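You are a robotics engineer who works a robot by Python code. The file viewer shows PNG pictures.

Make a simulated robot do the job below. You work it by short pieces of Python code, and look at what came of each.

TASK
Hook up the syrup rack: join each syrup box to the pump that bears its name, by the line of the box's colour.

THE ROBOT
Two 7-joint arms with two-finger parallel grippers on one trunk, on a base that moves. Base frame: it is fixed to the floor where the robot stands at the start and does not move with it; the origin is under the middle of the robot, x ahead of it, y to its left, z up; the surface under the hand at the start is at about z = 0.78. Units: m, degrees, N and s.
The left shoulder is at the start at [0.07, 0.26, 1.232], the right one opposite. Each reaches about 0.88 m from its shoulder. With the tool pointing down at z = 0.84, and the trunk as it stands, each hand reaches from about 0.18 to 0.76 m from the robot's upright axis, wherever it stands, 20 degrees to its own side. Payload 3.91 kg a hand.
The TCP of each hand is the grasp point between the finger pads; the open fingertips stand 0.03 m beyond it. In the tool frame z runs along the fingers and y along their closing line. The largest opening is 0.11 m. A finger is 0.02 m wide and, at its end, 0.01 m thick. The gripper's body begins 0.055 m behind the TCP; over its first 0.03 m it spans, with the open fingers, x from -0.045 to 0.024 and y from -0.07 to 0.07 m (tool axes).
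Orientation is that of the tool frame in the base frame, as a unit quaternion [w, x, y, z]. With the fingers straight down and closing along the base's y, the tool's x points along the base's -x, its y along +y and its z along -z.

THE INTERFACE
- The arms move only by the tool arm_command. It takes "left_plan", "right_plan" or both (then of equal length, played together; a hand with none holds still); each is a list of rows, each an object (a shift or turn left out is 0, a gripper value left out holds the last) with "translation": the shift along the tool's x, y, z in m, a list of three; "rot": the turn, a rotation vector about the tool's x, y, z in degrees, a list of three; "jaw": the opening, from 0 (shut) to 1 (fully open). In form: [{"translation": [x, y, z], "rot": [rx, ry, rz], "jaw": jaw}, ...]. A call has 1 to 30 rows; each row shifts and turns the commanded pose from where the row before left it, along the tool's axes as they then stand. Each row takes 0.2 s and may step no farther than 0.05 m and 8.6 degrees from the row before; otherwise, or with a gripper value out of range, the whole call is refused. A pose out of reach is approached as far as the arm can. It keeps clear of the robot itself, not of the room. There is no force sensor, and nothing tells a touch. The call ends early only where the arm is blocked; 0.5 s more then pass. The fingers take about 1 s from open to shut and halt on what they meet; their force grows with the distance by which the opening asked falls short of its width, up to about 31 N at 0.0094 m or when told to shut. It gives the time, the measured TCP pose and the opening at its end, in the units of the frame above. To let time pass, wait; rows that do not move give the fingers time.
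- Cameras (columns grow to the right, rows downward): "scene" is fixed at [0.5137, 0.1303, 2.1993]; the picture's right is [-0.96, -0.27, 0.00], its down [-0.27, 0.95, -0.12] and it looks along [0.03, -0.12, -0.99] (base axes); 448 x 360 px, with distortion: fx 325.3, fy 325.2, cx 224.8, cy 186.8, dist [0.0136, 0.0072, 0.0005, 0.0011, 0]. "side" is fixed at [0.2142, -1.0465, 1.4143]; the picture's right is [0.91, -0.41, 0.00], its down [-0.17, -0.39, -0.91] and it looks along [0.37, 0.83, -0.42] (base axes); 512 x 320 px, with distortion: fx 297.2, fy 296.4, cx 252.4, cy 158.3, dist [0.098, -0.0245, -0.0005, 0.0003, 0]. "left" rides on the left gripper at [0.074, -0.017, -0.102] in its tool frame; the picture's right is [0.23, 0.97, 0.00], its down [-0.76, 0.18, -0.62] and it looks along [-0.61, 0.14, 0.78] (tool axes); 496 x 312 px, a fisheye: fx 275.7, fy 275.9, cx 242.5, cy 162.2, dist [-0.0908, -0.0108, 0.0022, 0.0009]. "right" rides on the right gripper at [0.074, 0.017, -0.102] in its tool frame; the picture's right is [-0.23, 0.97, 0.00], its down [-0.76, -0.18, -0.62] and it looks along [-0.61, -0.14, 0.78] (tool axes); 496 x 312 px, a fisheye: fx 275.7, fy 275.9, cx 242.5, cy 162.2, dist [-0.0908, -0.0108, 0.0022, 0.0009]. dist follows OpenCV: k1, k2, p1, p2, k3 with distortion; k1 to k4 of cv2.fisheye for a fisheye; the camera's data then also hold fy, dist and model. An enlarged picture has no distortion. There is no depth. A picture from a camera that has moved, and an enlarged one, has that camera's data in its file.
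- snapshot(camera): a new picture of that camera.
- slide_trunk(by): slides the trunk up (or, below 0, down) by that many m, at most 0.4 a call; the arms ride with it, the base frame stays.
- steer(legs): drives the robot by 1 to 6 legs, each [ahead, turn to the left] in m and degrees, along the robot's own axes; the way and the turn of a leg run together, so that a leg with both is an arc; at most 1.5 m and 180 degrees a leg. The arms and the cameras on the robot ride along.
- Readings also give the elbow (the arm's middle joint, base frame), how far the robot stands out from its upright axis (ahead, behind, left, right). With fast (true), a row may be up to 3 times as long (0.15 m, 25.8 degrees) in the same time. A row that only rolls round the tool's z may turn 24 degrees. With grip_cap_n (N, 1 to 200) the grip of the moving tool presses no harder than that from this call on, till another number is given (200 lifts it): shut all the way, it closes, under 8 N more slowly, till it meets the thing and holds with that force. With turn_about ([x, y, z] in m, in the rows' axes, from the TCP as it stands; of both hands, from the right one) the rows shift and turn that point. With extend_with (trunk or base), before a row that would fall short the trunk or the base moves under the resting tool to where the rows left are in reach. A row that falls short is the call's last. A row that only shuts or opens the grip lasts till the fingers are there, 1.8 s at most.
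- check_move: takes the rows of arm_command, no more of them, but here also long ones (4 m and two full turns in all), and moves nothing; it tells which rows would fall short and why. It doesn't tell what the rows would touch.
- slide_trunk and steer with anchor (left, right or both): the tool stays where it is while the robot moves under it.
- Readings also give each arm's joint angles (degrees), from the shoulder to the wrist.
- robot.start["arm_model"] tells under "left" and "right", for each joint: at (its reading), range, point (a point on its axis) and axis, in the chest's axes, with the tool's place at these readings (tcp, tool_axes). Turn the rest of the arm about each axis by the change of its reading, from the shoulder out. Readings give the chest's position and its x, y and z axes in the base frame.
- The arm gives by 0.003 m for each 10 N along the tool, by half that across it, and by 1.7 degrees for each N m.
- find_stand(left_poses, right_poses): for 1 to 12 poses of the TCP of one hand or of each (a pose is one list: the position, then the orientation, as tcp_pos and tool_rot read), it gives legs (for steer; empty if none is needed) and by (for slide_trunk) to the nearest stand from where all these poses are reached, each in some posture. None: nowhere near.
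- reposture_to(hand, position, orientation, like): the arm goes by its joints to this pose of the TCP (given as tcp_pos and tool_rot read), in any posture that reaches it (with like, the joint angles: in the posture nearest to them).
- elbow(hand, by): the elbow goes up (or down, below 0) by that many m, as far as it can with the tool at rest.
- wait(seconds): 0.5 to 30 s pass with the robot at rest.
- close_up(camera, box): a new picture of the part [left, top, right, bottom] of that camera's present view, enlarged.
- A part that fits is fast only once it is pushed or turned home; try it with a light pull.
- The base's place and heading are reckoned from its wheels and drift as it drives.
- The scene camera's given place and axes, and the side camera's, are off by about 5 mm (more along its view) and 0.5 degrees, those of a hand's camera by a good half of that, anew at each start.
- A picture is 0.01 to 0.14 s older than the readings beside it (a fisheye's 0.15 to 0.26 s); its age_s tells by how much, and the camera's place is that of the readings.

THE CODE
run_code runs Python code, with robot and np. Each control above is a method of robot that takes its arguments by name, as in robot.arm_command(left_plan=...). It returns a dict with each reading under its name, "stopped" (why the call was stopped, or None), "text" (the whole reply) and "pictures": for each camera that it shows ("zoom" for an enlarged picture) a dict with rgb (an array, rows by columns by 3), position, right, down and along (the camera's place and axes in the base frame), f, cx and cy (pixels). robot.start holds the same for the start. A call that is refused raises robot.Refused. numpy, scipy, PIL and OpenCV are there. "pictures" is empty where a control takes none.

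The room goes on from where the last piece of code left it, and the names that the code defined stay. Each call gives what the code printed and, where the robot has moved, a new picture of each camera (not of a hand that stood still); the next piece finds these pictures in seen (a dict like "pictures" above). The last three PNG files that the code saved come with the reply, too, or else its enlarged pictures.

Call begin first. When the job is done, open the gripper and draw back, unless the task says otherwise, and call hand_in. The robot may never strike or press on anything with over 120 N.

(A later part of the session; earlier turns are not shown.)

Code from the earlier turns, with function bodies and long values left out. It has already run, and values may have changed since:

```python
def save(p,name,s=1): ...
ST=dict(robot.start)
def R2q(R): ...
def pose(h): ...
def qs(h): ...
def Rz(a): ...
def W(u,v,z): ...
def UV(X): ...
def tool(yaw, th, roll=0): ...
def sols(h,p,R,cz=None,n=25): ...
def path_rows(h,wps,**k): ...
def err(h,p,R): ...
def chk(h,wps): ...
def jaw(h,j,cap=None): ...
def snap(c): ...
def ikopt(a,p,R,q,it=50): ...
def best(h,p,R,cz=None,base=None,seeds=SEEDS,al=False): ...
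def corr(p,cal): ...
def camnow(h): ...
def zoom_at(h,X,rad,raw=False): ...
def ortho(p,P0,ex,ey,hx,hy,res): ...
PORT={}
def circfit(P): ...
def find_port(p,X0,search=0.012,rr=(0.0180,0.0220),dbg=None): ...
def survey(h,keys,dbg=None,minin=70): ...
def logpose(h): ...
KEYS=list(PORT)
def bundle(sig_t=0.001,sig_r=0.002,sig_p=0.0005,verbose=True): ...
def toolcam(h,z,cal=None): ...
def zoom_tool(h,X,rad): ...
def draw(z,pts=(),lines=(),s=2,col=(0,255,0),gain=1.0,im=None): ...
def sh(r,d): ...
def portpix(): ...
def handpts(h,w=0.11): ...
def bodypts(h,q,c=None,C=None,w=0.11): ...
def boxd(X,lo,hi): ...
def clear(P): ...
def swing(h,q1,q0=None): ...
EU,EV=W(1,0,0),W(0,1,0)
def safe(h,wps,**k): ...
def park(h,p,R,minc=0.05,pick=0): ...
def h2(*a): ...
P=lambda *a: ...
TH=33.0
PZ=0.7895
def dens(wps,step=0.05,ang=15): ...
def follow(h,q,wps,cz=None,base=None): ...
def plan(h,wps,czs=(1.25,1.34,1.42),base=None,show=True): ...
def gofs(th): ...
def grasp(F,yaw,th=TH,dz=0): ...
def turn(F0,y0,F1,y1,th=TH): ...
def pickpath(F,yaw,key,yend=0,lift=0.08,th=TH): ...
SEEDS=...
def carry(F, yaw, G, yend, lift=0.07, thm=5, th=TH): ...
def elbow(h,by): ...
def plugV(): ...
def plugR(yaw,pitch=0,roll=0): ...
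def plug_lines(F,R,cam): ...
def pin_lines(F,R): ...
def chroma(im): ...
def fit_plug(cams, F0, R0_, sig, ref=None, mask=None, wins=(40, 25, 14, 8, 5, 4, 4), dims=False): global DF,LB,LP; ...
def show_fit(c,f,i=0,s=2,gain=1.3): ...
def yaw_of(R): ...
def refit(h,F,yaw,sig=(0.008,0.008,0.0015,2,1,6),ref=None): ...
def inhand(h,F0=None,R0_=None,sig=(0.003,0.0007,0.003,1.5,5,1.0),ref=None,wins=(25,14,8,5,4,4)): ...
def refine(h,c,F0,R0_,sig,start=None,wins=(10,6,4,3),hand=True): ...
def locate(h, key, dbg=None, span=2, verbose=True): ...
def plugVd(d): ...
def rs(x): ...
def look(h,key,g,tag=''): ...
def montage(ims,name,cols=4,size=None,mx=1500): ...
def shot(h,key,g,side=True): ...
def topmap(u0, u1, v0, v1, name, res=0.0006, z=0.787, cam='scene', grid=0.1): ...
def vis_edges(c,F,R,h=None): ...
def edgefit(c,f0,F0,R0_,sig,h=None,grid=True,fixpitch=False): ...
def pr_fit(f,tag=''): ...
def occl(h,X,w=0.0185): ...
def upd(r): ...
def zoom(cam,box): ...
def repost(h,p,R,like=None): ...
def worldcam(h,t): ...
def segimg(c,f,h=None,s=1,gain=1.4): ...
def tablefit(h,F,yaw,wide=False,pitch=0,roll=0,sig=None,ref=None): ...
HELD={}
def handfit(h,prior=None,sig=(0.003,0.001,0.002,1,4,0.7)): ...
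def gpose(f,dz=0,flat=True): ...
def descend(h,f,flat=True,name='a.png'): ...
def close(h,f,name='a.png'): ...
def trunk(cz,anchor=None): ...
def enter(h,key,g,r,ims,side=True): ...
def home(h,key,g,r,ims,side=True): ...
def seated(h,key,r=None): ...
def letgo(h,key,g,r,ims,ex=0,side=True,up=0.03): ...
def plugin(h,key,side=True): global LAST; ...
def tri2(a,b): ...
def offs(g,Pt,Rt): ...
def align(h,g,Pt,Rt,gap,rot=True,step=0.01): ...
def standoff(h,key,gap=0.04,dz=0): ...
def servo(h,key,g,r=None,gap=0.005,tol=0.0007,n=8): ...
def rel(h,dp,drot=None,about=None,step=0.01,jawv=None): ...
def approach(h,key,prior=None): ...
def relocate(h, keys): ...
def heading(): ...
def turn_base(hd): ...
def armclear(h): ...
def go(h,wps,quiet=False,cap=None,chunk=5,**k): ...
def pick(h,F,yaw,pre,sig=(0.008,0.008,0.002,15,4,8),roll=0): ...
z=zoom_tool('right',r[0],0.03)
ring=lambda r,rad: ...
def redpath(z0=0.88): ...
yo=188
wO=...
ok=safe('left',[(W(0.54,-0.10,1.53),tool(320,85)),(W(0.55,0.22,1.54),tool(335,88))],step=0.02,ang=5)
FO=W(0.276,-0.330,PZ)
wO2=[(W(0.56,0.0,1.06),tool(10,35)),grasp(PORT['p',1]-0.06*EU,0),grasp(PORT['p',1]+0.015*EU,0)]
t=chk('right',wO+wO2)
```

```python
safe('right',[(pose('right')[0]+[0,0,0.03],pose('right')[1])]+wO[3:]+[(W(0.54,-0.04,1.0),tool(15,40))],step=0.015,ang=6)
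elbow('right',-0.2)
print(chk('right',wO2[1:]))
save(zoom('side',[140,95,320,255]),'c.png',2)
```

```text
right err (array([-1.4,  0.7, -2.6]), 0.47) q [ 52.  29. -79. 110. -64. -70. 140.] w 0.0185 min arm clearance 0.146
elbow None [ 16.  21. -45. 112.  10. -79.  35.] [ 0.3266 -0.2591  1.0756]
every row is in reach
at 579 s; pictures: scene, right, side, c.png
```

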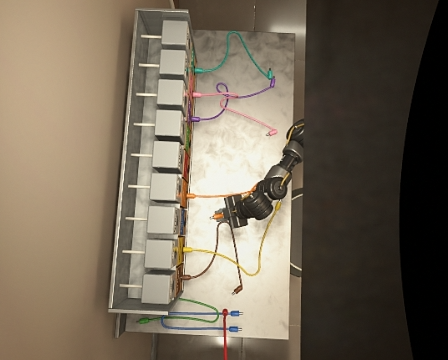

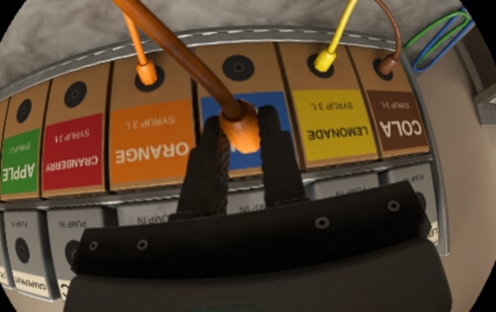

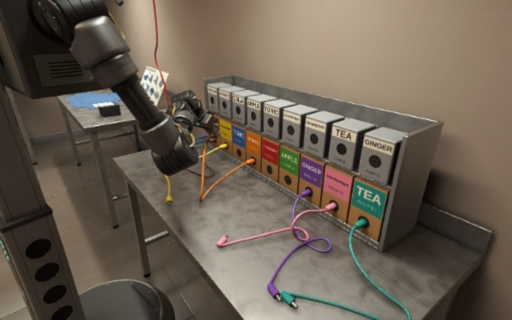

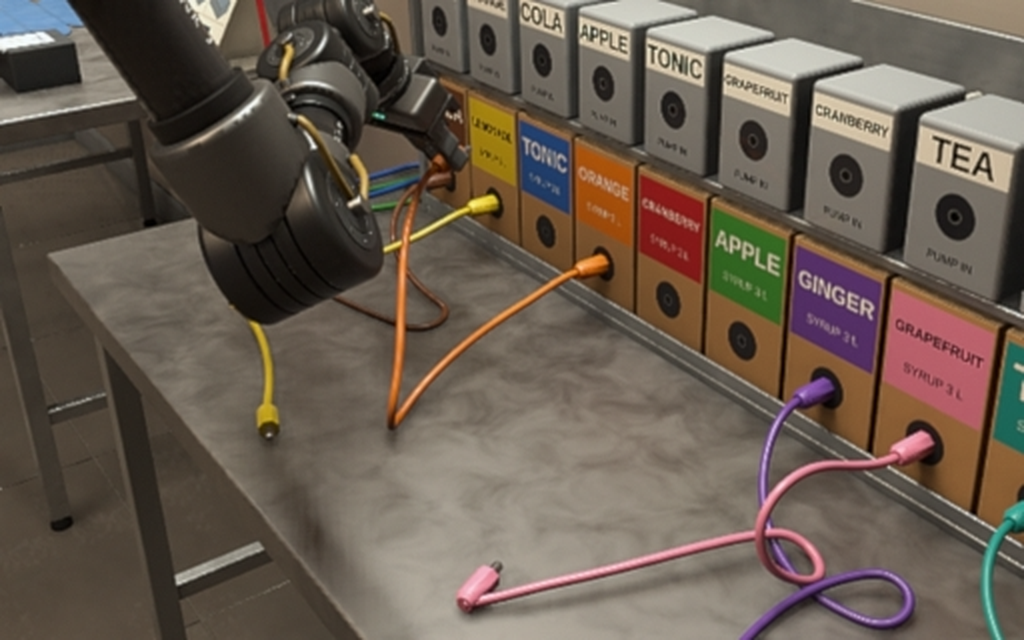

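```python
import time, inspect
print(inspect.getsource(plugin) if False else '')
HELD['right']=handfit('right',HELD['right'],sig=(0.003,0.001,0.003,1,8,0.7))
print(HELD['right'])
r=safe('right',[standoff('right',('p',1),0.06),standoff('right',('p',1))])
print(UV(pose('right')[0]), qs('right'))
```

```text

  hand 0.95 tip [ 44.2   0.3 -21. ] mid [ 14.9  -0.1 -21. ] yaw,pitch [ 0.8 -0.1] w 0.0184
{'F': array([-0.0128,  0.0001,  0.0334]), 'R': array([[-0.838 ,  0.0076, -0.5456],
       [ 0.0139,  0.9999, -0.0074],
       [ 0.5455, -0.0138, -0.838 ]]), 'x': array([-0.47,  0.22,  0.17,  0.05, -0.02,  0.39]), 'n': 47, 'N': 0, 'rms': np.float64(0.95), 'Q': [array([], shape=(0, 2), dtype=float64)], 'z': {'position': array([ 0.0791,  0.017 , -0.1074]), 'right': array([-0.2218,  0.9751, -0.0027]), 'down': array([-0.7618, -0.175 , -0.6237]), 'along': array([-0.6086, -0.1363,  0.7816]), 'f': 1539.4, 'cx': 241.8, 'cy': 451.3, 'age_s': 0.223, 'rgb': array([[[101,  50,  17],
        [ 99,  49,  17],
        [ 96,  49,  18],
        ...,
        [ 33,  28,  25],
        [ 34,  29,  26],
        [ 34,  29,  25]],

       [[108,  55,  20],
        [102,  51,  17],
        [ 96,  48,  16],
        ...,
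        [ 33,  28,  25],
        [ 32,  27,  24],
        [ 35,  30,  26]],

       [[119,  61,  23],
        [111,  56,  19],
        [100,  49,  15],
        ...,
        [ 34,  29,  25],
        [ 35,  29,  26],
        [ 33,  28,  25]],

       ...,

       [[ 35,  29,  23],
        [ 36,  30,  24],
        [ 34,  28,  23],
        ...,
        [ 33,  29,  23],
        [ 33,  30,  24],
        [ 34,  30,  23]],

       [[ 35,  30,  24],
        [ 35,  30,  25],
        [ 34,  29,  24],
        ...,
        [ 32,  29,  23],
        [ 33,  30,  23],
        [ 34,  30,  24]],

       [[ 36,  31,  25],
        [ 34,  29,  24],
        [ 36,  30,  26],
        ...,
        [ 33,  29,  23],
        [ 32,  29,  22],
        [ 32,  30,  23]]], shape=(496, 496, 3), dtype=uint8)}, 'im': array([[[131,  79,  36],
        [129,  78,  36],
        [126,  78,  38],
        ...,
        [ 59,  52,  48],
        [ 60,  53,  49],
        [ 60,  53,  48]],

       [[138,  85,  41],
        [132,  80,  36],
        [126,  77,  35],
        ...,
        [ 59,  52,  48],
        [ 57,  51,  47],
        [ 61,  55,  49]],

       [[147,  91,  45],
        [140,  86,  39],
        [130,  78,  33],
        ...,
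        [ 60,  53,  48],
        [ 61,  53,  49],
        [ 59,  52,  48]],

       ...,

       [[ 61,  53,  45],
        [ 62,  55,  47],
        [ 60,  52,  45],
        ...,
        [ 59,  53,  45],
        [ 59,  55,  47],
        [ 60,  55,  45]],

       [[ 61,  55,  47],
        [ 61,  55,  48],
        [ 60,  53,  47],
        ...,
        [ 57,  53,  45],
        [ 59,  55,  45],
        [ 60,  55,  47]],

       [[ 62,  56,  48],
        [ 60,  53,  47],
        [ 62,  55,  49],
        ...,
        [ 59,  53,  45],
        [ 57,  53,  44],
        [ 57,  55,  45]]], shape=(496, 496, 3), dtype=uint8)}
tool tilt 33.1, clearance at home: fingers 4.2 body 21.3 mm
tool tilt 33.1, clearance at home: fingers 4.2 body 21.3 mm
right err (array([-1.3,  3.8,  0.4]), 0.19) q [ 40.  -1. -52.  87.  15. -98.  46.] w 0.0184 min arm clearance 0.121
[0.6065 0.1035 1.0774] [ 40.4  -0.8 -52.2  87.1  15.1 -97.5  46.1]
at 583 s; pictures: scene, right, side, 1061_zoom.png
```

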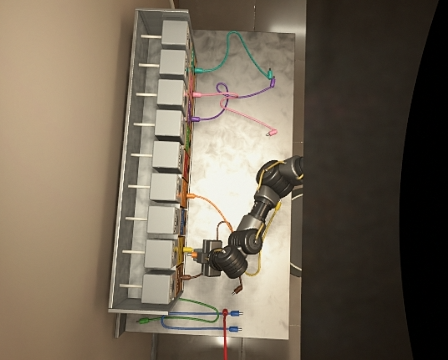

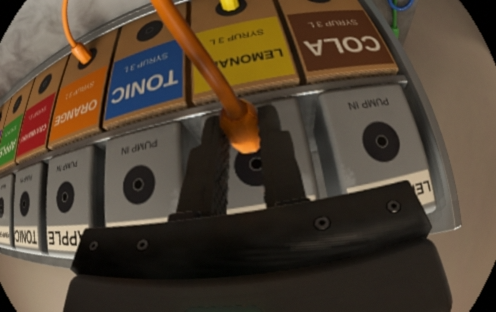

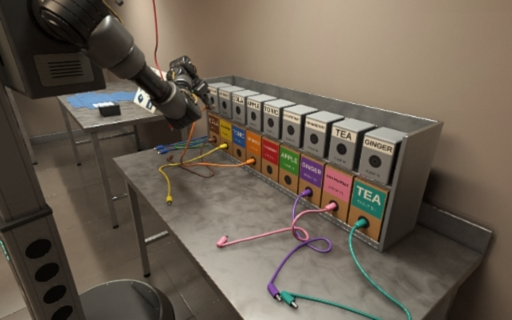

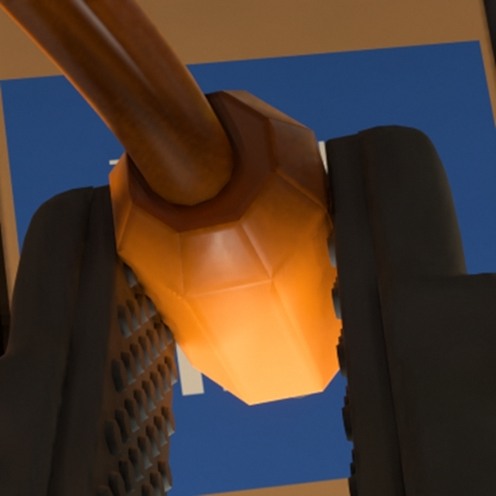

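```python
r=plugin('right',('p',1))
print(UV(pose('right')[0]))
```

```text
hand 0.94 tip [ 44.1   0.4 -21. ] mid [ 14.8  -0.1 -20.9] yaw,pitch [ 0.8 -0.1] w 0.0184
  locate [(0, 120, [0.3, 1.1, -0.5]), (1, 50, [0.1, 1.5, -0.6]), (2, 120, [-0.0, 1.7, -0.8]), (3, 120, [-0.1, 2.1, -0.9])] -> [ 0.6  1.4 -0.8] [ 0.08  0.02 -0.04]
start [-42.    2.6   1.3] [ 1. -0.] [ 40.  -1. -52.  87.  15. -98.  46.]
  hand 0.92 tip [ 44.2   0.3 -21. ] mid [ 14.9  -0.1 -21. ] yaw,pitch [ 0.8 -0.1] w 0.0184
  at tip offset mm [-15.7  -0.7  -0.9] ang [-0.1  0.1]
  at tip offset mm [-8.3  0.1 -0.9] ang [-0.2  0.1]
  servo tip offset mm [-6.   0.3  0.7] ang [-0.2  0.1]
  entered tip offset mm [5.7 0.2 0.4] ang [-0.1 -0. ]
  hand 0.93 tip [ 44.    0.1 -21. ] mid [ 14.7  -0.1 -20.9] yaw,pitch [ 0.5 -0.2] w 0.0184
  by new fit [ 5.6 -0.   0.4] [-0.4 -0.2]
  pushed tip offset mm [15.   0.2  0.4] ang [-0.1 -0.9]
  hand 0.92 tip [ 44.2   0.1 -21.1] mid [ 14.9  -0.1 -21. ] yaw,pitch [ 0.5 -0.2] w 0.0184
  by new fit [15.  -0.   0.2]
  after light pull tip offset mm [9.1 0.5 0.1] ang [-0.   0.2]
  seated ('p', 1) face offset mm [-1.38  0.1   0.35] ang [-0.74  0.05 -0.39] 1.02
ok True
[0.6396 0.1007 1.1075]
at 594 s; pictures: scene, right, side, a.png
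```

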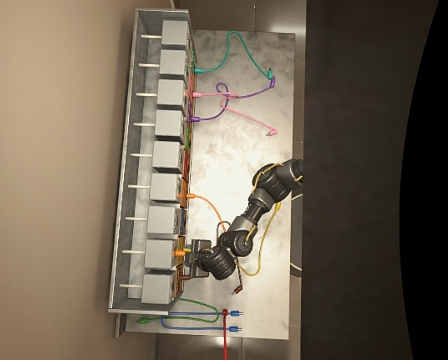

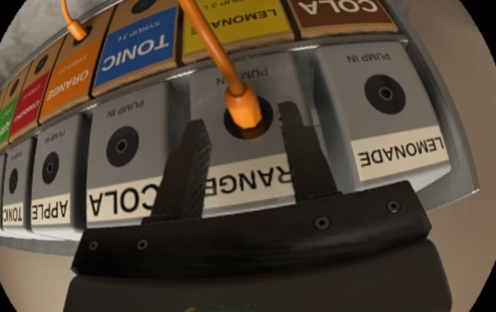

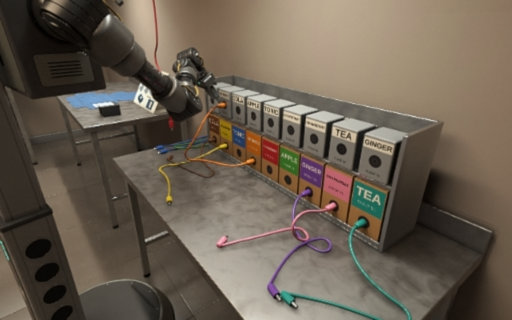

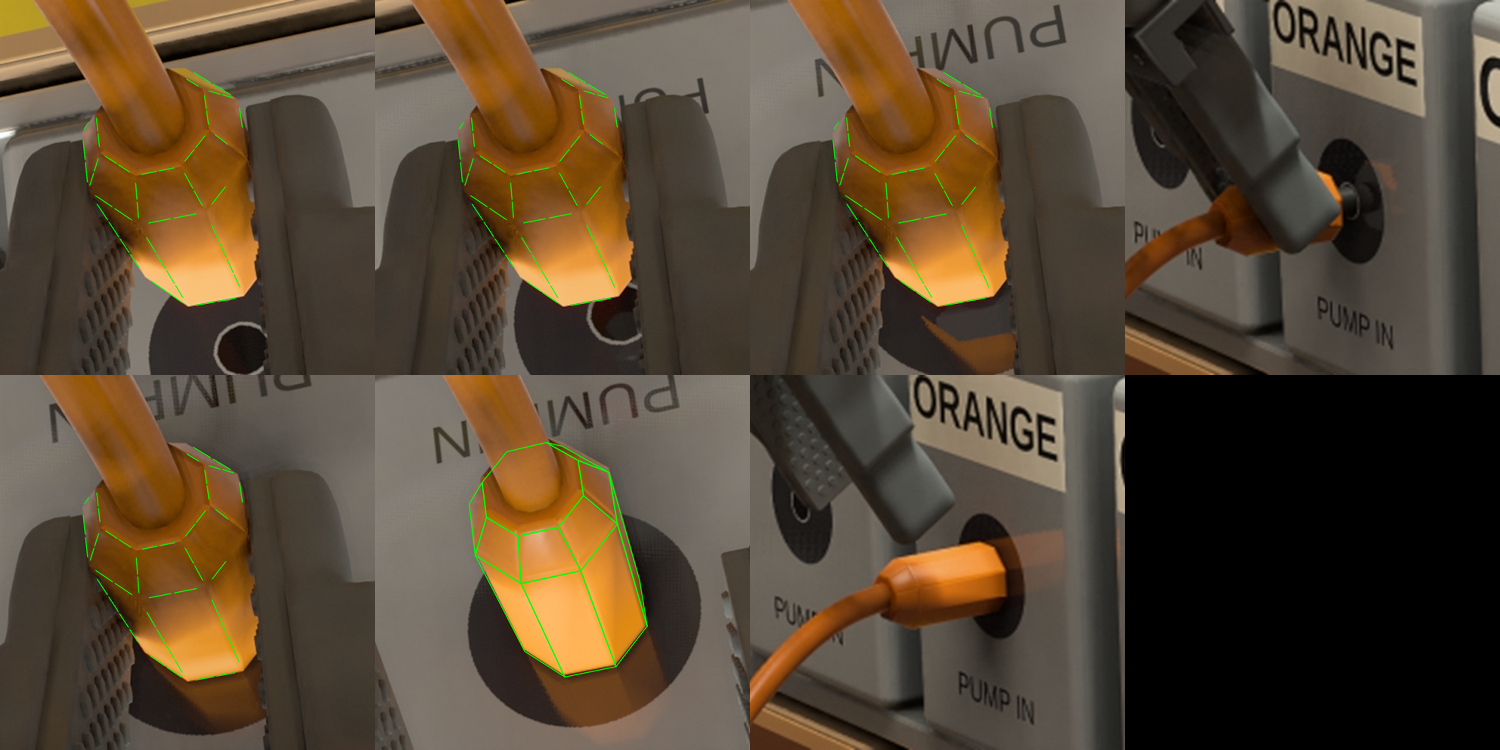

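```python
p,R=pose('right')
r=safe('right',[(p-0.05*EU+np.array([0,0,0.07]),R),(W(0.45,-0.15,1.2),tool(15,35))])
topmap(0.2,0.95,-0.95,0.55,'a.png')
z=zoom('side',[130,70,310,220]); save(z['rgb'],'b.png')
print(UV(pose('left')[0]),qs('left'),heading())
```

```text
CHECK right hand would fall short: row 2, 3 (row 2: joint 6 at its end (1 is at the shoulder); short by 0.115 m and 6.0 degrees; the last pose is in reach with the trunk moved by -0.25 m; with extend_with the robot looks for a place from which the rows are in reach)
Traceback (most recent call last):
  File "code124", line 4, in <module>
    z=zoom('side',[130,70,310,220]); save(z['rgb'],'b.png')
                                     ~~~~^^^^^^^^^^^^^^^^^^
  File "code2", line 4, in save
    im=Image.fromarray(np.asarray(p['rgb']).astype(np.uint8))
                                  ~^^^^^^^
IndexError: only integers, slices (`:`), ellipsis (`...`), numpy.newaxis (`None`) and integer or boolean arrays are valid indices
at 594 s; pictures: scene, side
```

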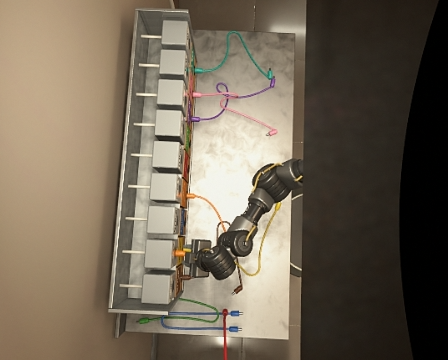

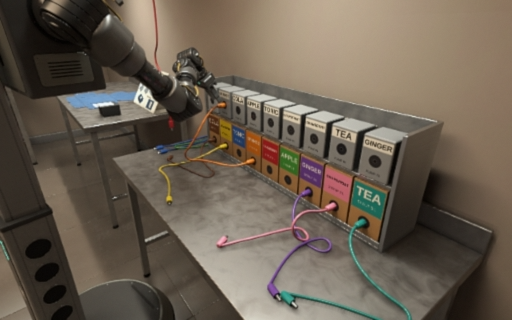

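```python
import types
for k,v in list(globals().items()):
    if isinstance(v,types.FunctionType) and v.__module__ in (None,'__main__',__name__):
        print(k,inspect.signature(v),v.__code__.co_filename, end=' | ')
p,R=pose('right')
r=safe('right',[(p-0.04*EU+np.array([0,0,0.02]),tool(0,42)),(W(0.5,-0.1,1.15),tool(15,55))])
print(qs('right'))
```

```text
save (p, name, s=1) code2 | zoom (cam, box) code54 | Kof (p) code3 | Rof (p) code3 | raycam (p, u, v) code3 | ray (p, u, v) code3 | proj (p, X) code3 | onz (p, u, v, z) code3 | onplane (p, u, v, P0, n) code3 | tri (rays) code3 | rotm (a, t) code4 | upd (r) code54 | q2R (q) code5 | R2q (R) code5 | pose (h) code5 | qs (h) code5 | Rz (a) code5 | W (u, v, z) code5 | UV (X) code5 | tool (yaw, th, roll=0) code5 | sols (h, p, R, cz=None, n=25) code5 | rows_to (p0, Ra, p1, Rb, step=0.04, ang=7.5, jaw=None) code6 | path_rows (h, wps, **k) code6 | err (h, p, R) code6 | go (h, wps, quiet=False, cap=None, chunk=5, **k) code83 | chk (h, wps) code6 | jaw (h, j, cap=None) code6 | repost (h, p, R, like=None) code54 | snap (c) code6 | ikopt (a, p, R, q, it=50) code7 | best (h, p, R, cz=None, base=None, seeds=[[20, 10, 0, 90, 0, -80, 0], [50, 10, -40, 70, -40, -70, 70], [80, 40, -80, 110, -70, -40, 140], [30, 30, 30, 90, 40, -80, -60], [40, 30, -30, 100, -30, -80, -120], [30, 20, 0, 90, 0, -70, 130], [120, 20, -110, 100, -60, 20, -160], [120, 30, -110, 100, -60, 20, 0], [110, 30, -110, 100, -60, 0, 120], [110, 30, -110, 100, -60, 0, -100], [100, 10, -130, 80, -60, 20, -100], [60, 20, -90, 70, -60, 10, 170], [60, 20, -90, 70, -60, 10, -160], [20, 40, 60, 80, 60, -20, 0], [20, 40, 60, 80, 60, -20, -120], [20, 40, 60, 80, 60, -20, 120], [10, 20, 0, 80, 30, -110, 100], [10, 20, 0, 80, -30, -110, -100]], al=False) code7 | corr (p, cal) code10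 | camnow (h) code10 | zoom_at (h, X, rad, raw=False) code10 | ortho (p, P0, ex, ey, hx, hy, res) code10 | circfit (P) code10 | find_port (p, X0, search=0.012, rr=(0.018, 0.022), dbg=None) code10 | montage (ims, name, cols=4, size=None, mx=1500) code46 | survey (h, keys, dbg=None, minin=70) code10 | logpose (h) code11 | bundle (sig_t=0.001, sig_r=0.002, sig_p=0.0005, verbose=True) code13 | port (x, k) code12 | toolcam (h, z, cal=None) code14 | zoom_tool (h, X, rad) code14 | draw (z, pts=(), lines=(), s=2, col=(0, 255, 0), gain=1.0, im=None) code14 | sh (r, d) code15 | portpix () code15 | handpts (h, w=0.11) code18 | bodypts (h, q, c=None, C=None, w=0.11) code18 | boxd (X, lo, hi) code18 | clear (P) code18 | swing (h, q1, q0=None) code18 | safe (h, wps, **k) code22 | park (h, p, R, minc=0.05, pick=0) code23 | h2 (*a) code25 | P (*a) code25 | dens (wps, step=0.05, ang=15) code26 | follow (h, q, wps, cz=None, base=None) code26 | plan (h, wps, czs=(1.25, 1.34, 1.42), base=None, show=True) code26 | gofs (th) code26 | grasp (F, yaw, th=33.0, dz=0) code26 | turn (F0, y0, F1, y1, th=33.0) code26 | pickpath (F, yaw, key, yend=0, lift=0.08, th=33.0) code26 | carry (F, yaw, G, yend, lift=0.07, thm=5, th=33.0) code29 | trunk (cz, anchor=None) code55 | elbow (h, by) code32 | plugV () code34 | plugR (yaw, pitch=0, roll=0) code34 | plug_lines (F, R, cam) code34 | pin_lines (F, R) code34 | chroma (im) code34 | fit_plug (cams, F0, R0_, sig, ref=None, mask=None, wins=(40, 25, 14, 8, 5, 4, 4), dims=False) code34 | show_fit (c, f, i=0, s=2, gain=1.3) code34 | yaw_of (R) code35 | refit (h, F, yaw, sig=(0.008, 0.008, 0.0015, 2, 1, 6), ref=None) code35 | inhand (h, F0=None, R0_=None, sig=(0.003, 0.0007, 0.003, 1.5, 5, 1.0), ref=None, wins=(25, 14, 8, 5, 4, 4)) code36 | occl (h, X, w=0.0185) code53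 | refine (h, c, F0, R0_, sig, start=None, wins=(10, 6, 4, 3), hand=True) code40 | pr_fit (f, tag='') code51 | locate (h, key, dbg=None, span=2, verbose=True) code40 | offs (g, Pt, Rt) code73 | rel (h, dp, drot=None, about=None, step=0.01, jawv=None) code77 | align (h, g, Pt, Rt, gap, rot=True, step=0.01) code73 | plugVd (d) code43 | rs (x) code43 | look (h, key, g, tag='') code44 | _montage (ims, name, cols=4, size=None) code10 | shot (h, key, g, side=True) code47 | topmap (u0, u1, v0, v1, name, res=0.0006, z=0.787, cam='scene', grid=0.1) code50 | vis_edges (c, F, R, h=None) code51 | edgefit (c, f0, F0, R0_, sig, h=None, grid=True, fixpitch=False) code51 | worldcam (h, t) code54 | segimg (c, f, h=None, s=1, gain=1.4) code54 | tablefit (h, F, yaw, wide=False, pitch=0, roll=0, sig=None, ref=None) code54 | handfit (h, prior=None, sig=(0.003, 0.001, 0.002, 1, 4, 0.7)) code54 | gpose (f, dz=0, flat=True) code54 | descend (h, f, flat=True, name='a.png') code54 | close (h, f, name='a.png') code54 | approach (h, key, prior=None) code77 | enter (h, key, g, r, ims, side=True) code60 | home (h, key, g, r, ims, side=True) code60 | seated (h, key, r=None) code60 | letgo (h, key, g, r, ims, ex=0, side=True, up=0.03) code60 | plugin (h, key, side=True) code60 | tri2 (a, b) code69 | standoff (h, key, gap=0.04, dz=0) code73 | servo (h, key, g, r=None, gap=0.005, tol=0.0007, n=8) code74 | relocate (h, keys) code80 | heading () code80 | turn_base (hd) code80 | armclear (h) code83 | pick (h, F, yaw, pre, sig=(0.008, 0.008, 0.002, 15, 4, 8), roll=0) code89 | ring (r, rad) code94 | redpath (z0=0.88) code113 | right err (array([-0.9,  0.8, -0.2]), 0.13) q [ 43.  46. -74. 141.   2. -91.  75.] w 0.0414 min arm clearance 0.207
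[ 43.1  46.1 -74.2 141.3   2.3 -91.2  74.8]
at 597 s; pictures: scene, right, side
```

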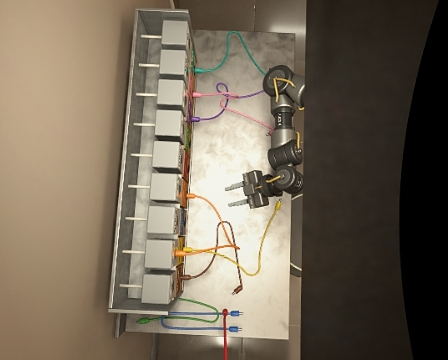

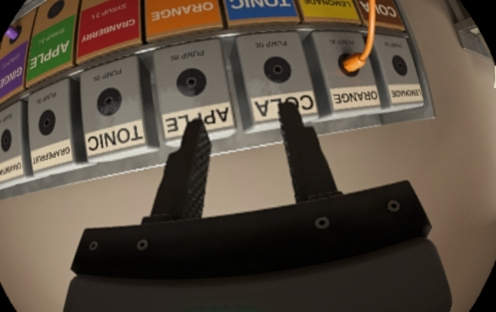

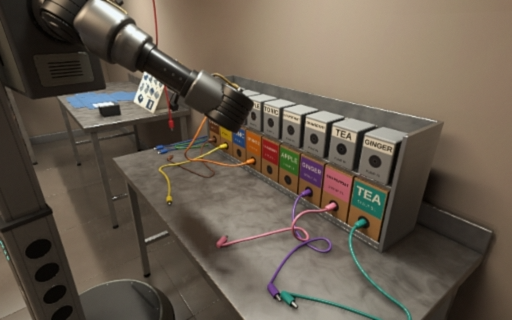

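```python
topmap(0.2,0.95,-0.95,0.55,'a.png')
z=zoom('side',[130,70,310,220]); save(z,'b.png',2)
print(UV(pose('left')[0]),qs('left'),heading())
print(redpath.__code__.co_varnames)
try:
    print([(UV(p).round(3)) for p,R in redpath()])
except Exception as e: print(e)
```

```text
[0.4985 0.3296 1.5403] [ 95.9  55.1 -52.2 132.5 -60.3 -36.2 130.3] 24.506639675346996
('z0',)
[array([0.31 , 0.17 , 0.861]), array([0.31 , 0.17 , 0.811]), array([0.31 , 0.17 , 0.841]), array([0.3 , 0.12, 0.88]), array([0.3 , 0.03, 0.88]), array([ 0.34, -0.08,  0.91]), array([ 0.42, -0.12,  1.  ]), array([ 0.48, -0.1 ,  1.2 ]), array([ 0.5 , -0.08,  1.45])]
at 597 s; pictures: b.png
```

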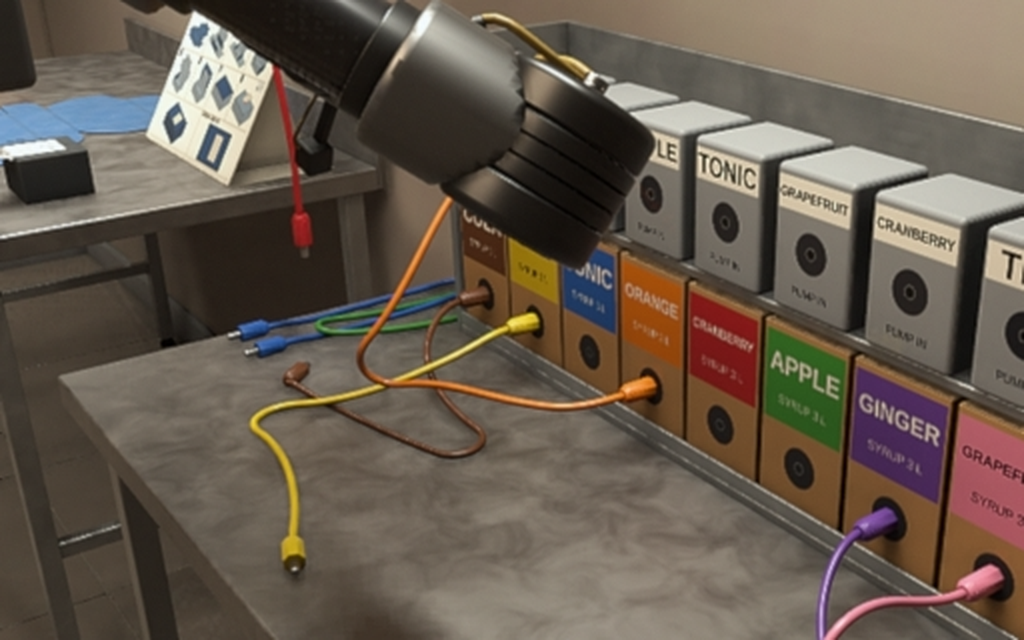

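View a.png

```text
The path a.png is not an absolute path, it should start with `/`. Maybe you meant /a.png?
```

```python
topmap(0.2,0.95,-0.95,0.55,'a.png')
z1=zoom('scene',[170,170,290,290]); save(z1,'c.png',2)
```

```text
at 597 s; pictures: c.png
```

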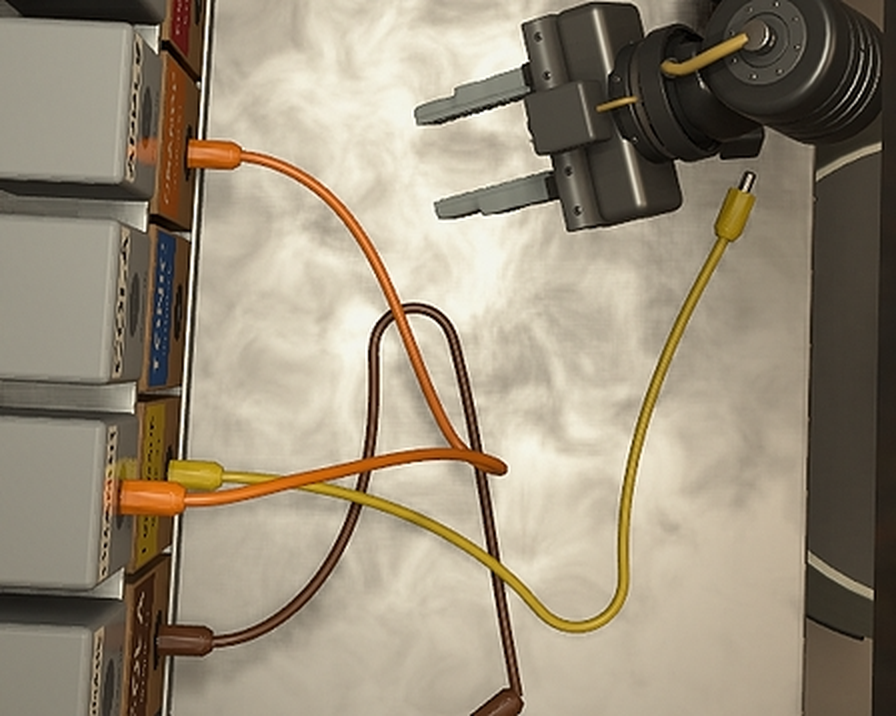

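```python
p,R=pose('left'); print(UV(p), R.round(2), 'yaw', np.degrees(np.arctan2(R[:,2]@np.cross([0,0,1],EU),R[:,2]@EU)))
print({k:(np.round(v,4) if k in 'FR' else None) for k,v in HELD['left'].items() if k in ('F','R')})
for u,v,z,yw in [(0.42,0.25,1.6,10),(0.40,0.2,1.6,0),(0.44,0.22,1.65,10),(0.44,0.15,1.62,-10)]:
    print((u,v,z,yw), chk('left',[(W(u,v,z),tool(yw,88))]))
import dis
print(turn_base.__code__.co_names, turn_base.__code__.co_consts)
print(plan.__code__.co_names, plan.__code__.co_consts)
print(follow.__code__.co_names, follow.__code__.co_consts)
```

```text
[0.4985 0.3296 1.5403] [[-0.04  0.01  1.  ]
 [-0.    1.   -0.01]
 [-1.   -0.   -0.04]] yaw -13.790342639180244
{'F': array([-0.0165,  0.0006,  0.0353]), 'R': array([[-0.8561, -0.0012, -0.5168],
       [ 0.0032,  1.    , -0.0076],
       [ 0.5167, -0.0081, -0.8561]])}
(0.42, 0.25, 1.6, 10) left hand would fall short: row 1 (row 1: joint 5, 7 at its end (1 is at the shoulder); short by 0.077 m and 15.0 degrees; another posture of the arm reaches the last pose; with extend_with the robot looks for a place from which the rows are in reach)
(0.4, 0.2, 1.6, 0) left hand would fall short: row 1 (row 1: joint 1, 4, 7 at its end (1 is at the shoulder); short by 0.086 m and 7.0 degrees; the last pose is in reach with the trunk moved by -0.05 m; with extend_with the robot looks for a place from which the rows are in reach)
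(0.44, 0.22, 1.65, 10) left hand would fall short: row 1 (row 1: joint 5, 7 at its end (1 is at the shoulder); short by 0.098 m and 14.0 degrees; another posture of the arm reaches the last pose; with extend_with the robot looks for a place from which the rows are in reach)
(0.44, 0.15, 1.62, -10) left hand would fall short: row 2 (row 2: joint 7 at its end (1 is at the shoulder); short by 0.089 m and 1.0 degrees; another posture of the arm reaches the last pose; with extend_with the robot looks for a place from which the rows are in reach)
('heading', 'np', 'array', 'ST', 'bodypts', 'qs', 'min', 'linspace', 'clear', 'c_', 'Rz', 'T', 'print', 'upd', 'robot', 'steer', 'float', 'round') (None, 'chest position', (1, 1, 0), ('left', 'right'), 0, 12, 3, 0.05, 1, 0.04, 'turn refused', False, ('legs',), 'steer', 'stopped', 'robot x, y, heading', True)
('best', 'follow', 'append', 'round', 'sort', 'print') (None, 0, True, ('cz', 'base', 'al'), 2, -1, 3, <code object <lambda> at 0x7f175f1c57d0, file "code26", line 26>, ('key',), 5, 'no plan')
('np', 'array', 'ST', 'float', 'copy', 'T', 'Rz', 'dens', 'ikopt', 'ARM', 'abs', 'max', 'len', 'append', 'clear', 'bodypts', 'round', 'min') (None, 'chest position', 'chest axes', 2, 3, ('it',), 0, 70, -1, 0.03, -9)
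at 597 s; pictures: scene, side
```

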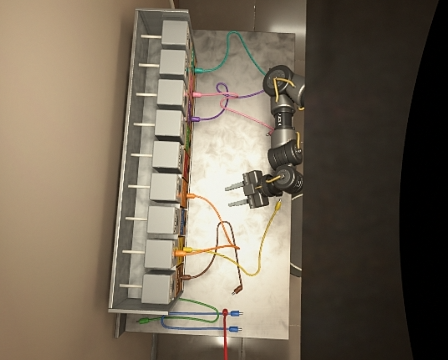

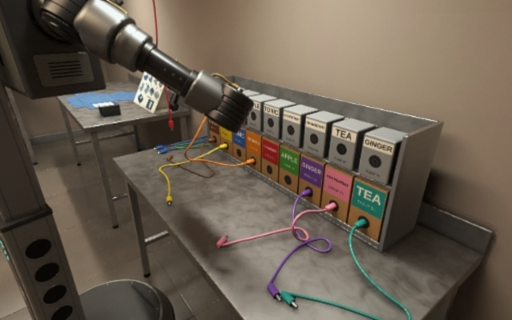

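```python
for u,v,z,yw in [(0.52,0.30,1.75,0),(0.52,0.30,1.78,10),(0.52,0.30,1.78,20),(0.54,0.28,1.78,20),(0.52,0.3,1.78,-14)]:
    print((u,v,z,yw), chk('left',[(W(u,v,z),tool(yw,88))]))
def laypath():
    return [(W(0.55,-0.25,1.75),tool(-50,88)),(W(0.52,-0.34,1.47),tool(-50,85)),(W(0.44,-0.27,1.39),tool(-55,80)),(W(0.37,-0.2,1.2),tool(-55,60)),(W(0.36,-0.17,1.0),tool(-40,40)),(W(0.5,-0.22,0.92),tool(-10,33)),standoff('left',('b',4))]
for hd in (-25,-32):
    print(hd); r=plan('left',laypath(),czs=(1.34,1.42),base=(0,0,hd))
```

```text
(0.52, 0.3, 1.75, 0) every row is in reach
(0.52, 0.3, 1.78, 10) every row is in reach
(0.52, 0.3, 1.78, 20) every row is in reach
(0.54, 0.28, 1.78, 20) every row is in reach
(0.52, 0.3, 1.78, -14) every row is in reach
-25
tool tilt 31.1, clearance at home: fingers 8.3 body 22.3 mm
left no plan
-32
tool tilt 31.1, clearance at home: fingers 8.3 body 22.3 mm
left no plan
at 597 s; pictures: scene, side
```

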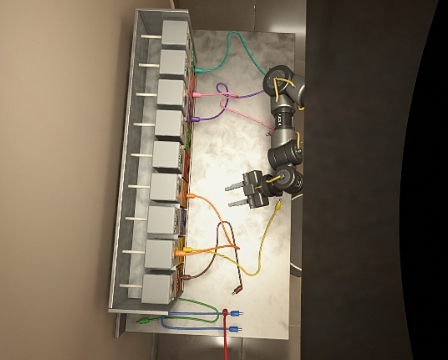

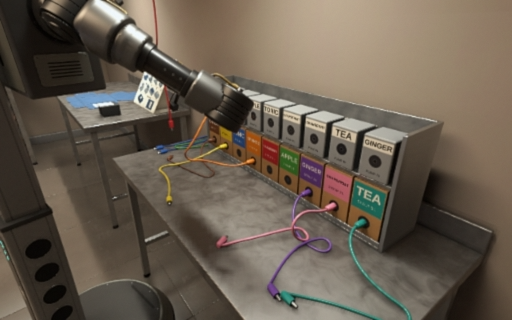

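```python
r=safe('left',[(W(0.52,0.30,1.78),tool(10,88))])
q=qs('left'); p,R=pose('left')
def turned(p,R,hd):
    M=Rz(hd-heading()); return M@p, M@R
wp=laypath()
for hd in (-30,):
    p1,R1=turned(p,R,hd); print(UV(p1))
    for n in range(1,len(wp)+1):
        print(n, follow('left',q,[(p1,R1)]+wp[:n],cz=1.42,base=(0,0,hd)))
print(ST['chest position'])
```

```text
left err (array([-0.6, -4.8,  0.7]), 0.26) q [151.  28. -92.  95. -75. -25. 154.] w 0.0181 min arm clearance 0.592
tool tilt 31.1, clearance at home: fingers 8.3 body 22.3 mm
[ 0.542  -0.2513  1.7807]
1 (14, 2, [array([154.5199,  27.4858, -99.4446,  96.5919, -70.4572, -22.4789, 156.3743]), array([149.069 ,  33.7563, -94.906 , 102.957 , -67.0718, -25.0127, 152.9201])], 0.455)
2 (-1, 5, [array([154.5199,  27.4858, -99.4446,  96.5919, -70.4572, -22.4789, 156.3743]), array([149.069 ,  33.7563, -94.906 , 102.957 , -67.0718, -25.0127, 152.9201]), array([146.1477,  33.0185, -96.474 , 109.3602, -67.8419, -30.2977, 159.351 ]), array([143.0498,  31.3073, -98.5686, 114.5292, -68.9329, -35.8333, 165.8546]), array([133.6871,  29.4535, -92.0234, 117.9609, -77.381 , -43.0716, 171.    ])], 0)
3 (-1, 5, [array([154.5199,  27.4858, -99.4446,  96.5919, -70.4572, -22.4789, 156.3743]), array([149.069 ,  33.7563, -94.906 , 102.957 , -67.0718, -25.0127, 152.9201]), array([146.1477,  33.0185, -96.474 , 109.3602, -67.8419, -30.2977, 159.351 ]), array([143.0498,  31.3073, -98.5686, 114.5292, -68.9329, -35.8333, 165.8546]), array([133.6871,  29.4535, -92.0234, 117.9609, -77.381 , -43.0716, 171.    ])], 0)
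4 (-1, 5, [array([154.5199,  27.4858, -99.4446,  96.5919, -70.4572, -22.4789, 156.3743]), array([149.069 ,  33.7563, -94.906 , 102.957 , -67.0718, -25.0127, 152.9201]), array([146.1477,  33.0185, -96.474 , 109.3602, -67.8419, -30.2977, 159.351 ]), array([143.0498,  31.3073, -98.5686, 114.5292, -68.9329, -35.8333, 165.8546]), array([133.6871,  29.4535, -92.0234, 117.9609, -77.381 , -43.0716, 171.    ])], 0)
5 (-1, 5, [array([154.5199,  27.4858, -99.4446,  96.5919, -70.4572, -22.4789, 156.3743]), array([149.069 ,  33.7563, -94.906 , 102.957 , -67.0718, -25.0127, 152.9201]), array([146.1477,  33.0185, -96.474 , 109.3602, -67.8419, -30.2977, 159.351 ]), array([143.0498,  31.3073, -98.5686, 114.5292, -68.9329, -35.8333, 165.8546]), array([133.6871,  29.4535, -92.0234, 117.9609, -77.381 , -43.0716, 171.    ])], 0)
6 (-1, 5, [array([154.5199,  27.4858, -99.4446,  96.5919, -70.4572, -22.4789, 156.3743]), array([149.069 ,  33.7563, -94.906 , 102.957 , -67.0718, -25.0127, 152.9201]), array([146.1477,  33.0185, -96.474 , 109.3602, -67.8419, -30.2977, 159.351 ]), array([143.0498,  31.3073, -98.5686, 114.5292, -68.9329, -35.8333, 165.8546]), array([133.6871,  29.4535, -92.0234, 117.9609, -77.381 , -43.0716, 171.    ])], 0)
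7 (-1, 5, [array([154.5199,  27.4858, -99.4446,  96.5919, -70.4572, -22.4789, 156.3743]), array([149.069 ,  33.7563, -94.906 , 102.957 , -67.0718, -25.0127, 152.9201]), array([146.1477,  33.0185, -96.474 , 109.3602, -67.8419, -30.2977, 159.351 ]), array([143.0498,  31.3073, -98.5686, 114.5292, -68.9329, -35.8333, 165.8546]), array([133.6871,  29.4535, -92.0234, 117.9609, -77.381 , -43.0716, 171.    ])], 0)
[0.0009 0.0019 1.4153]
at 601 s; pictures: scene, left, side
```

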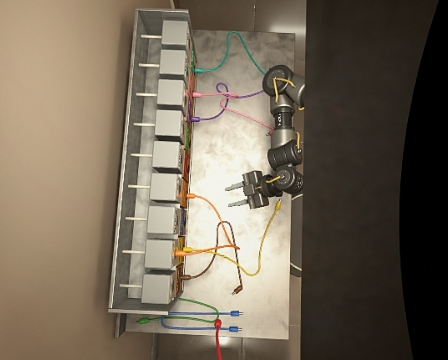

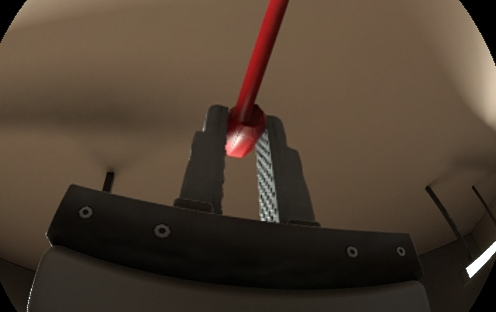

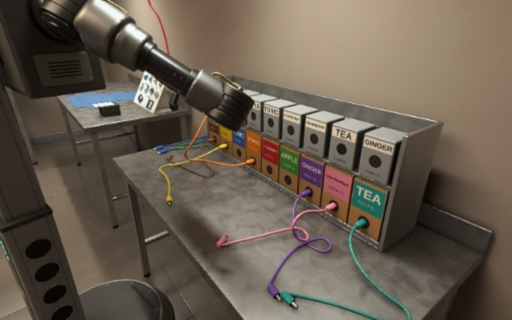

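```python
q=qs('left'); p,R=pose('left')
S=best('left',p,R,al=True)
for s in S[:12]: print(s if not isinstance(s,tuple) else [np.round(x,0) if isinstance(x,np.ndarray) else np.round(x,2) for x in s])
```

```text
[np.int64(13), array([154.,  27., -98.,  96., -71., -22., 156.])]
[np.int64(5), array([  97.,    1.,  -17.,  101.,   15., -110.,    2.])]
at 601 s; pictures: none, as the robot has not moved
```

```python
qd=S[1][1]
def trace(h,q,wps,cz=None,base=None):
    for n in range(2,len(wps)+1):
        m,k,Q,c=follow(h,q,wps[:n],cz=cz,base=base)
        print(' ',n-1,UV(wps[n-1][0]).round(2),m,np.round(Q[-1]),c)
        if m<0: break
p1,R1=turned(p,R,-30)
trace('left',qd,[(p1,R1)]+wp,1.415,(0,0,-30))
wp2=[(W(0.55,-0.28,1.65),tool(-45,92)),(W(0.52,-0.34,1.47),tool(-55,88)),(W(0.44,-0.27,1.39),tool(-60,85)),(W(0.37,-0.2,1.2),tool(-60,65)),(W(0.36,-0.17,1.0),tool(-40,42)),(W(0.5,-0.22,0.92),tool(-10,33)),wp[-1]]
trace('left',qd,[(p1,R1)]+wp2,1.415,(0,0,-30))
```

```text
1 [ 0.55 -0.25  1.75] 5 [  92.   -1.  -11.  106.   20. -109.   -8.] 0.286
  2 [ 0.52 -0.34  1.47] 5 [ 67.  20. -54. 124.  25. -92.  31.] 0.124
  3 [ 0.44 -0.27  1.39] -1 [ 78.  30. -78. 138.  28. -99.  51.] 0
  1 [ 0.55 -0.28  1.65] 5 [  80.   11.  -31.  118.   24. -101.   10.] 0.192
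  2 [ 0.52 -0.34  1.47] 5 [ 58.  14. -44. 124.  32. -85.  11.] 0.125
  3 [ 0.44 -0.27  1.39] -1 [ 66.  31. -65. 139.  18. -89.  49.] 0
at 601 s; pictures: none, as the robot has not moved
```

```python
import itertools
res=[]
t0=time.time()
for hd in (-15,-5,5):
  p1,R1=turned(p,R,hd)
  for ya,tha in itertools.product((-35,-50,-65),(0,1)):
    th=[(90,85,75,55,38),(85,75,62,45,36)][tha]
    wp2=[(W(0.53,-0.28,1.65),tool(ya,th[0])),(W(0.52,-0.34,1.47),tool(ya,th[1])),(W(0.44,-0.27,1.39),tool(ya,th[2])),(W(0.38,-0.2,1.2),tool(ya,th[3])),(W(0.37,-0.17,1.0),tool(max(ya,-40),th[4])),(W(0.5,-0.22,0.92),tool(-15,33))]
    for nm,q0 in (('down',qd),('out',q)):
        m,k,Q,c=follow('left',q0,[(p1,R1)]+wp2,cz=1.415,base=(0,0,hd))
        m2=follow('left',q0,[(p1,R1)]+wp2+[wp[-1]],cz=1.415,base=(0,0,hd))[0] if m>0 else None
        print(hd,ya,tha,nm,m,k,len(Q),np.round(Q[-1]),c,m2)
print(time.time()-t0)
```

```text
-15 -35 0 down -1 12 12 [  78.    5.  -74.  119.   10. -108.   63.] 0 None
-15 -35 0 out -1 5 5 [137.  11. -88.  99. -82. -41. 171.] 0 None
-15 -35 1 down -1 11 11 [  73.   -2.  -60.  110.   15. -107.   43.] 0 None
-15 -35 1 out -1 6 6 [135.   6. -87.  94. -83. -39. 171.] 0 None
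-15 -50 0 down 5 27 27 [ 35.   8. -65.  82. -23. -82.  98.] 0.133 5
-15 -50 0 out -1 11 11 [109.   7. -86. 113. -79. -62. 171.] 0 None
-15 -50 1 down -1 13 13 [  62.   -1.  -57.  125.   29. -114.   21.] 0 None
-15 -50 1 out -1 11 11 [117.   7. -91. 110. -73. -44. 171.] 0 None
-15 -65 0 down -1 5 5 [  82.  -19.  -16.  104.   61. -100.  -48.] 0 None
-15 -65 0 out -1 16 16 [ 134.   -9. -143.  138.  -12.  -63.  171.] 0 None
-15 -65 1 down -1 5 5 [  85.  -16.  -18.  102.   61. -105.  -44.] 0 None
-15 -65 1 out -1 14 14 [ 121.   13. -103.  129.  -56.  -38.  169.] 0 None
-5 -35 0 down 3 29 29 [ 39.  -2. -71.  71. -20. -76.  93.] 0.183 -1
-5 -35 0 out 3 29 29 [ 39.  -2. -71.  72. -19. -76.  92.] 0.183 -1
-5 -35 1 down -1 15 15 [  69.  -10.  -67.  113.   23. -114.   39.] 0 None
-5 -35 1 out -1 12 12 [113. -12. -83.  84. -78. -52. 164.] 0 None
-5 -50 0 down -1 6 6 [ 85. -17. -30. 100.  49. -95. -21.] 0 None
-5 -50 0 out -1 14 14 [105.  -2. -83. 111. -74. -61. 164.] 0 None
-5 -50 1 down -1 6 6 [ 88. -16. -31.  98.  51. -99. -22.] 0 None
-5 -50 1 out -1 14 14 [115.  -2. -88. 107. -70. -41. 167.] 0 None
-5 -65 0 down -1 5 5 [  87.  -17.  -20.  101.   56. -100.  -36.] 0 None
-5 -65 0 out -1 21 21 [ 83.   1. -97. 128. -81. -61. 171.] 0 None
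-5 -65 1 down -1 6 6 [  88.  -22.  -20.   95.   73. -102.  -54.] 0 None
-5 -65 1 out -1 21 21 [ 88.  -0. -98. 126. -78. -49. 171.] 0 None
5 -35 0 down 2 31 31 [ 41. -13. -76.  59. -15. -70.  85.] 0.22 -1
5 -35 0 out 5 31 31 [ 41. -13. -76.  59. -16. -70.  85.] 0.22 -1
5 -35 1 down -1 8 8 [ 89. -21. -38.  92.  27. -94.  10.] 0 None
5 -35 1 out -1 15 15 [111. -21. -79.  82. -76. -50. 160.] 0 None
5 -50 0 down -1 6 6 [ 90. -16. -32.  99.  52. -98. -20.] 0 None
5 -50 0 out -1 19 19 [ 96. -12. -85. 115. -83. -60. 171.] 0 None
5 -50 1 down -1 7 7 [ 93. -22. -34.  90.  77. -99. -42.] 0 None
5 -50 1 out -1 19 19 [108. -12. -90. 112. -72. -40. 171.] 0 None
5 -65 0 down -1 6 6 [  91.  -22.  -24.   96.   74. -100.  -49.] 0 None
5 -65 0 out 8 31 31 [ 41. -13. -76.  59. -16. -69.  86.] 0.212 -1
5 -65 1 down -1 6 6 [  90.  -22.  -22.   96.   63. -102.  -41.] 0 None
5 -65 1 out 8 31 31 [ 41. -13. -76.  59. -15. -70.  85.] 0.217 -1
6.625086545944214
at 601 s; pictures: none, as the robot has not moved
```

```python
r=safe('left',[(W(0.52,0.30,1.78),tool(10,96))])
elbow('left',-0.35); print(qs('left'))
```

```text
left err (array([-1.7,  2.5, -1.8]), 0.32) q [149.  30. -93. 101. -72. -35. 156.] w 0.0181 min arm clearance 0.630
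elbow None [139.  30. -76.  99. -82. -40. 151.] [0.0878 0.5059 1.6778]
[139.   29.8 -75.9  99.1 -82.2 -40.4 150.9]
at 606 s; pictures: scene, left, side
```

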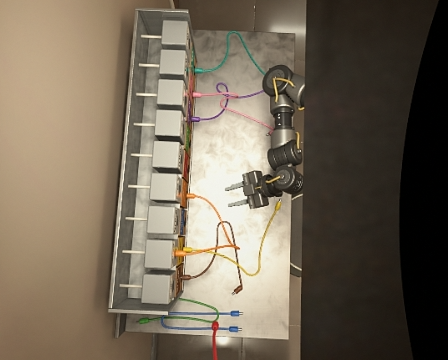

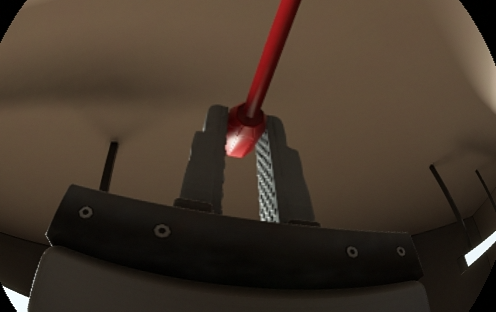

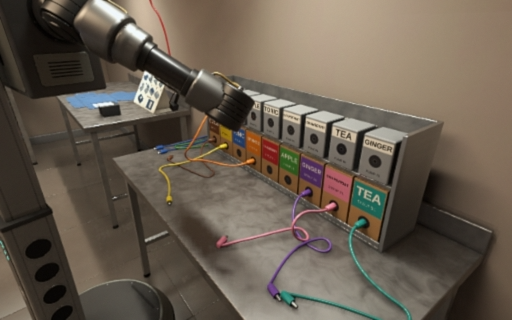

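```python
q=qs('left'); p,R=pose('left')
S=best('left',p,R,al=True)
for s in S: print(s[0],np.round(s[1]))
for s in S: print(swing('left',s[1]))
print([ (j['range']) for j in robot.start['arm_model']['left']['joints']] if 'joints' in robot.start['arm_model']['left'] else robot.start['arm_model']['left'].keys())
for hd in (5,0):
  p1,R1=turned(p,R,hd)
  for ya in (-60,-70):
    th=(88,80,68,50,36)
    wp2=[(W(0.53,-0.28,1.65),tool(ya,th[0])),(W(0.52,-0.34,1.47),tool(ya,th[1])),(W(0.44,-0.27,1.39),tool(ya,th[2])),(W(0.38,-0.2,1.2),tool(ya,th[3])),(W(0.37,-0.17,1.0),tool(max(ya,-40),th[4])),(W(0.5,-0.22,0.92),tool(-15,33))]
    print(hd,ya,UV(p1)); trace('left',q,[(p1,R1)]+wp2,1.415,(0,0,hd))
```

```text
14 [151.  30. -95. 101. -70. -34. 156.]
12 [  94.    5.  -21.  105.   24. -103.   -1.]
(array([0.564, 0.68 , 0.49 ]), np.float64(1.86))
(array([0.378, 0.601, 0.407]), np.float64(1.92))
dict_keys(['at', 'range', 'point', 'axis', 'slides', 'tcp', 'tool_axes'])
5 -60 [0.5895 0.1113 1.7804]
  1 [ 0.53 -0.28  1.65] 15 [121.   2. -80.  85. -32. -25. 124.] 0.457
  2 [ 0.52 -0.34  1.47] 15 [104.  -6. -85.  87. -28. -36. 115.] 0.352
  3 [ 0.44 -0.27  1.39] 15 [107.  -3. -87. 110. -50. -42. 142.] 0.352
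  4 [ 0.38 -0.2   1.2 ] 15 [  95.   -6. -100.  121.  -61.  -49.  157.] 0.293
  5 [ 0.37 -0.17  1.  ] 7 [ 59.  -8. -97. 100. -77. -65. 156.] 0.219
  6 [ 0.5  -0.22  0.92] 7 [ 41. -13. -76.  59. -16. -70.  85.] 0.219
5 -70 [0.5895 0.1113 1.7804]
  1 [ 0.53 -0.28  1.65] 15 [119.   4. -81.  83. -23. -13. 118.] 0.441
  2 [ 0.52 -0.34  1.47] 15 [102.  -3. -85.  85. -22. -23. 108.] 0.339
  3 [ 0.44 -0.27  1.39] 15 [104.   2. -87. 109. -37. -34. 126.] 0.336
  4 [ 0.38 -0.2   1.2 ] 15 [ 91.   1. -98. 121. -48. -43. 133.] 0.268
  5 [ 0.37 -0.17  1.  ] 8 [ 60.  -8. -98. 100. -76. -64. 157.] 0.214
  6 [ 0.5  -0.22  0.92] 8 [ 41. -13. -76.  59. -16. -69.  86.] 0.214
0 -60 [0.5969 0.0595 1.7804]
  1 [ 0.53 -0.28  1.65] 15 [120.   7. -79.  89. -36. -28. 125.] 0.442
  2 [ 0.52 -0.34  1.47] 15 [103.  -1. -83.  92. -32. -40. 117.] 0.334
  3 [ 0.44 -0.27  1.39] 15 [109.   1. -88. 114. -54. -44. 150.] 0.334
  4 [ 0.38 -0.2   1.2 ] 5 [  98.   -5. -103.  125.  -64.  -50.  167.] 0.303
  5 [ 0.37 -0.17  1.  ] -1 [ 87.  -5. -98. 122. -78. -54. 171.] 0
0 -70 [0.5969 0.0595 1.7804]
  1 [ 0.53 -0.28  1.65] 15 [117.  10. -78.  88. -29. -17. 118.] 0.42
  2 [ 0.52 -0.34  1.47] 15 [102.   3. -85.  91. -24. -27. 110.] 0.326
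  3 [ 0.44 -0.27  1.39] 15 [105.   7. -87. 114. -41. -37. 130.] 0.325
  4 [ 0.38 -0.2   1.2 ] 15 [  94.    4. -101.  125.  -49.  -46.  141.] 0.271
  5 [ 0.37 -0.17  1.  ] 2 [  63.   -6. -101.  103.  -82.  -64.  170.] 0.202
  6 [ 0.5  -0.22  0.92] 2 [ 40.  -7. -73.  66. -17. -73.  88.] 0.202
at 606 s; pictures: none, as the robot has not moved
```

```python
def rob(x,y,z):
    c=np.array(ST['chest position'])*[1,1,0]; return c+Rz(heading())@np.array([x,y,z])
for P_,yw,th in [((0.25,-0.48,1.08),-20,30),((0.22,-0.5,1.05),-30,20),((0.2,-0.52,1.05),-50,25)]:
    X=rob(*P_); print(UV(X), chk('right',[(W(0.45,-0.3,1.12),tool(0,48)),(X,tool(yw,th))]))
```

```text
[ 0.3396 -0.4198  1.08  ] right hand would fall short: row 1, 2, 3, 4 (row 1: joint 4 at its end (1 is at the shoulder); short by 0.059 m and 5.0 degrees; the last pose is in reach with the trunk moved by -0.4 m; with extend_with the robot looks for a place from which the rows are in reach)
[ 0.3141 -0.4453  1.05  ] right hand would fall short: row 1, 2, 3, 4 (row 1: joint 4 at its end (1 is at the shoulder); short by 0.059 m and 5.0 degrees; another posture of the arm reaches the last pose; with extend_with the robot looks for a place from which the rows are in reach)
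[ 0.2984 -0.4689  1.05  ] right hand would fall short: row 1, 2, 3, 4, 5 (row 1: joint 4 at its end (1 is at the shoulder); short by 0.059 m and 5.0 degrees; another posture of the arm reaches the last pose; with extend_with the robot looks for a place from which the rows are in reach)
at 606 s; pictures: scene, side
```

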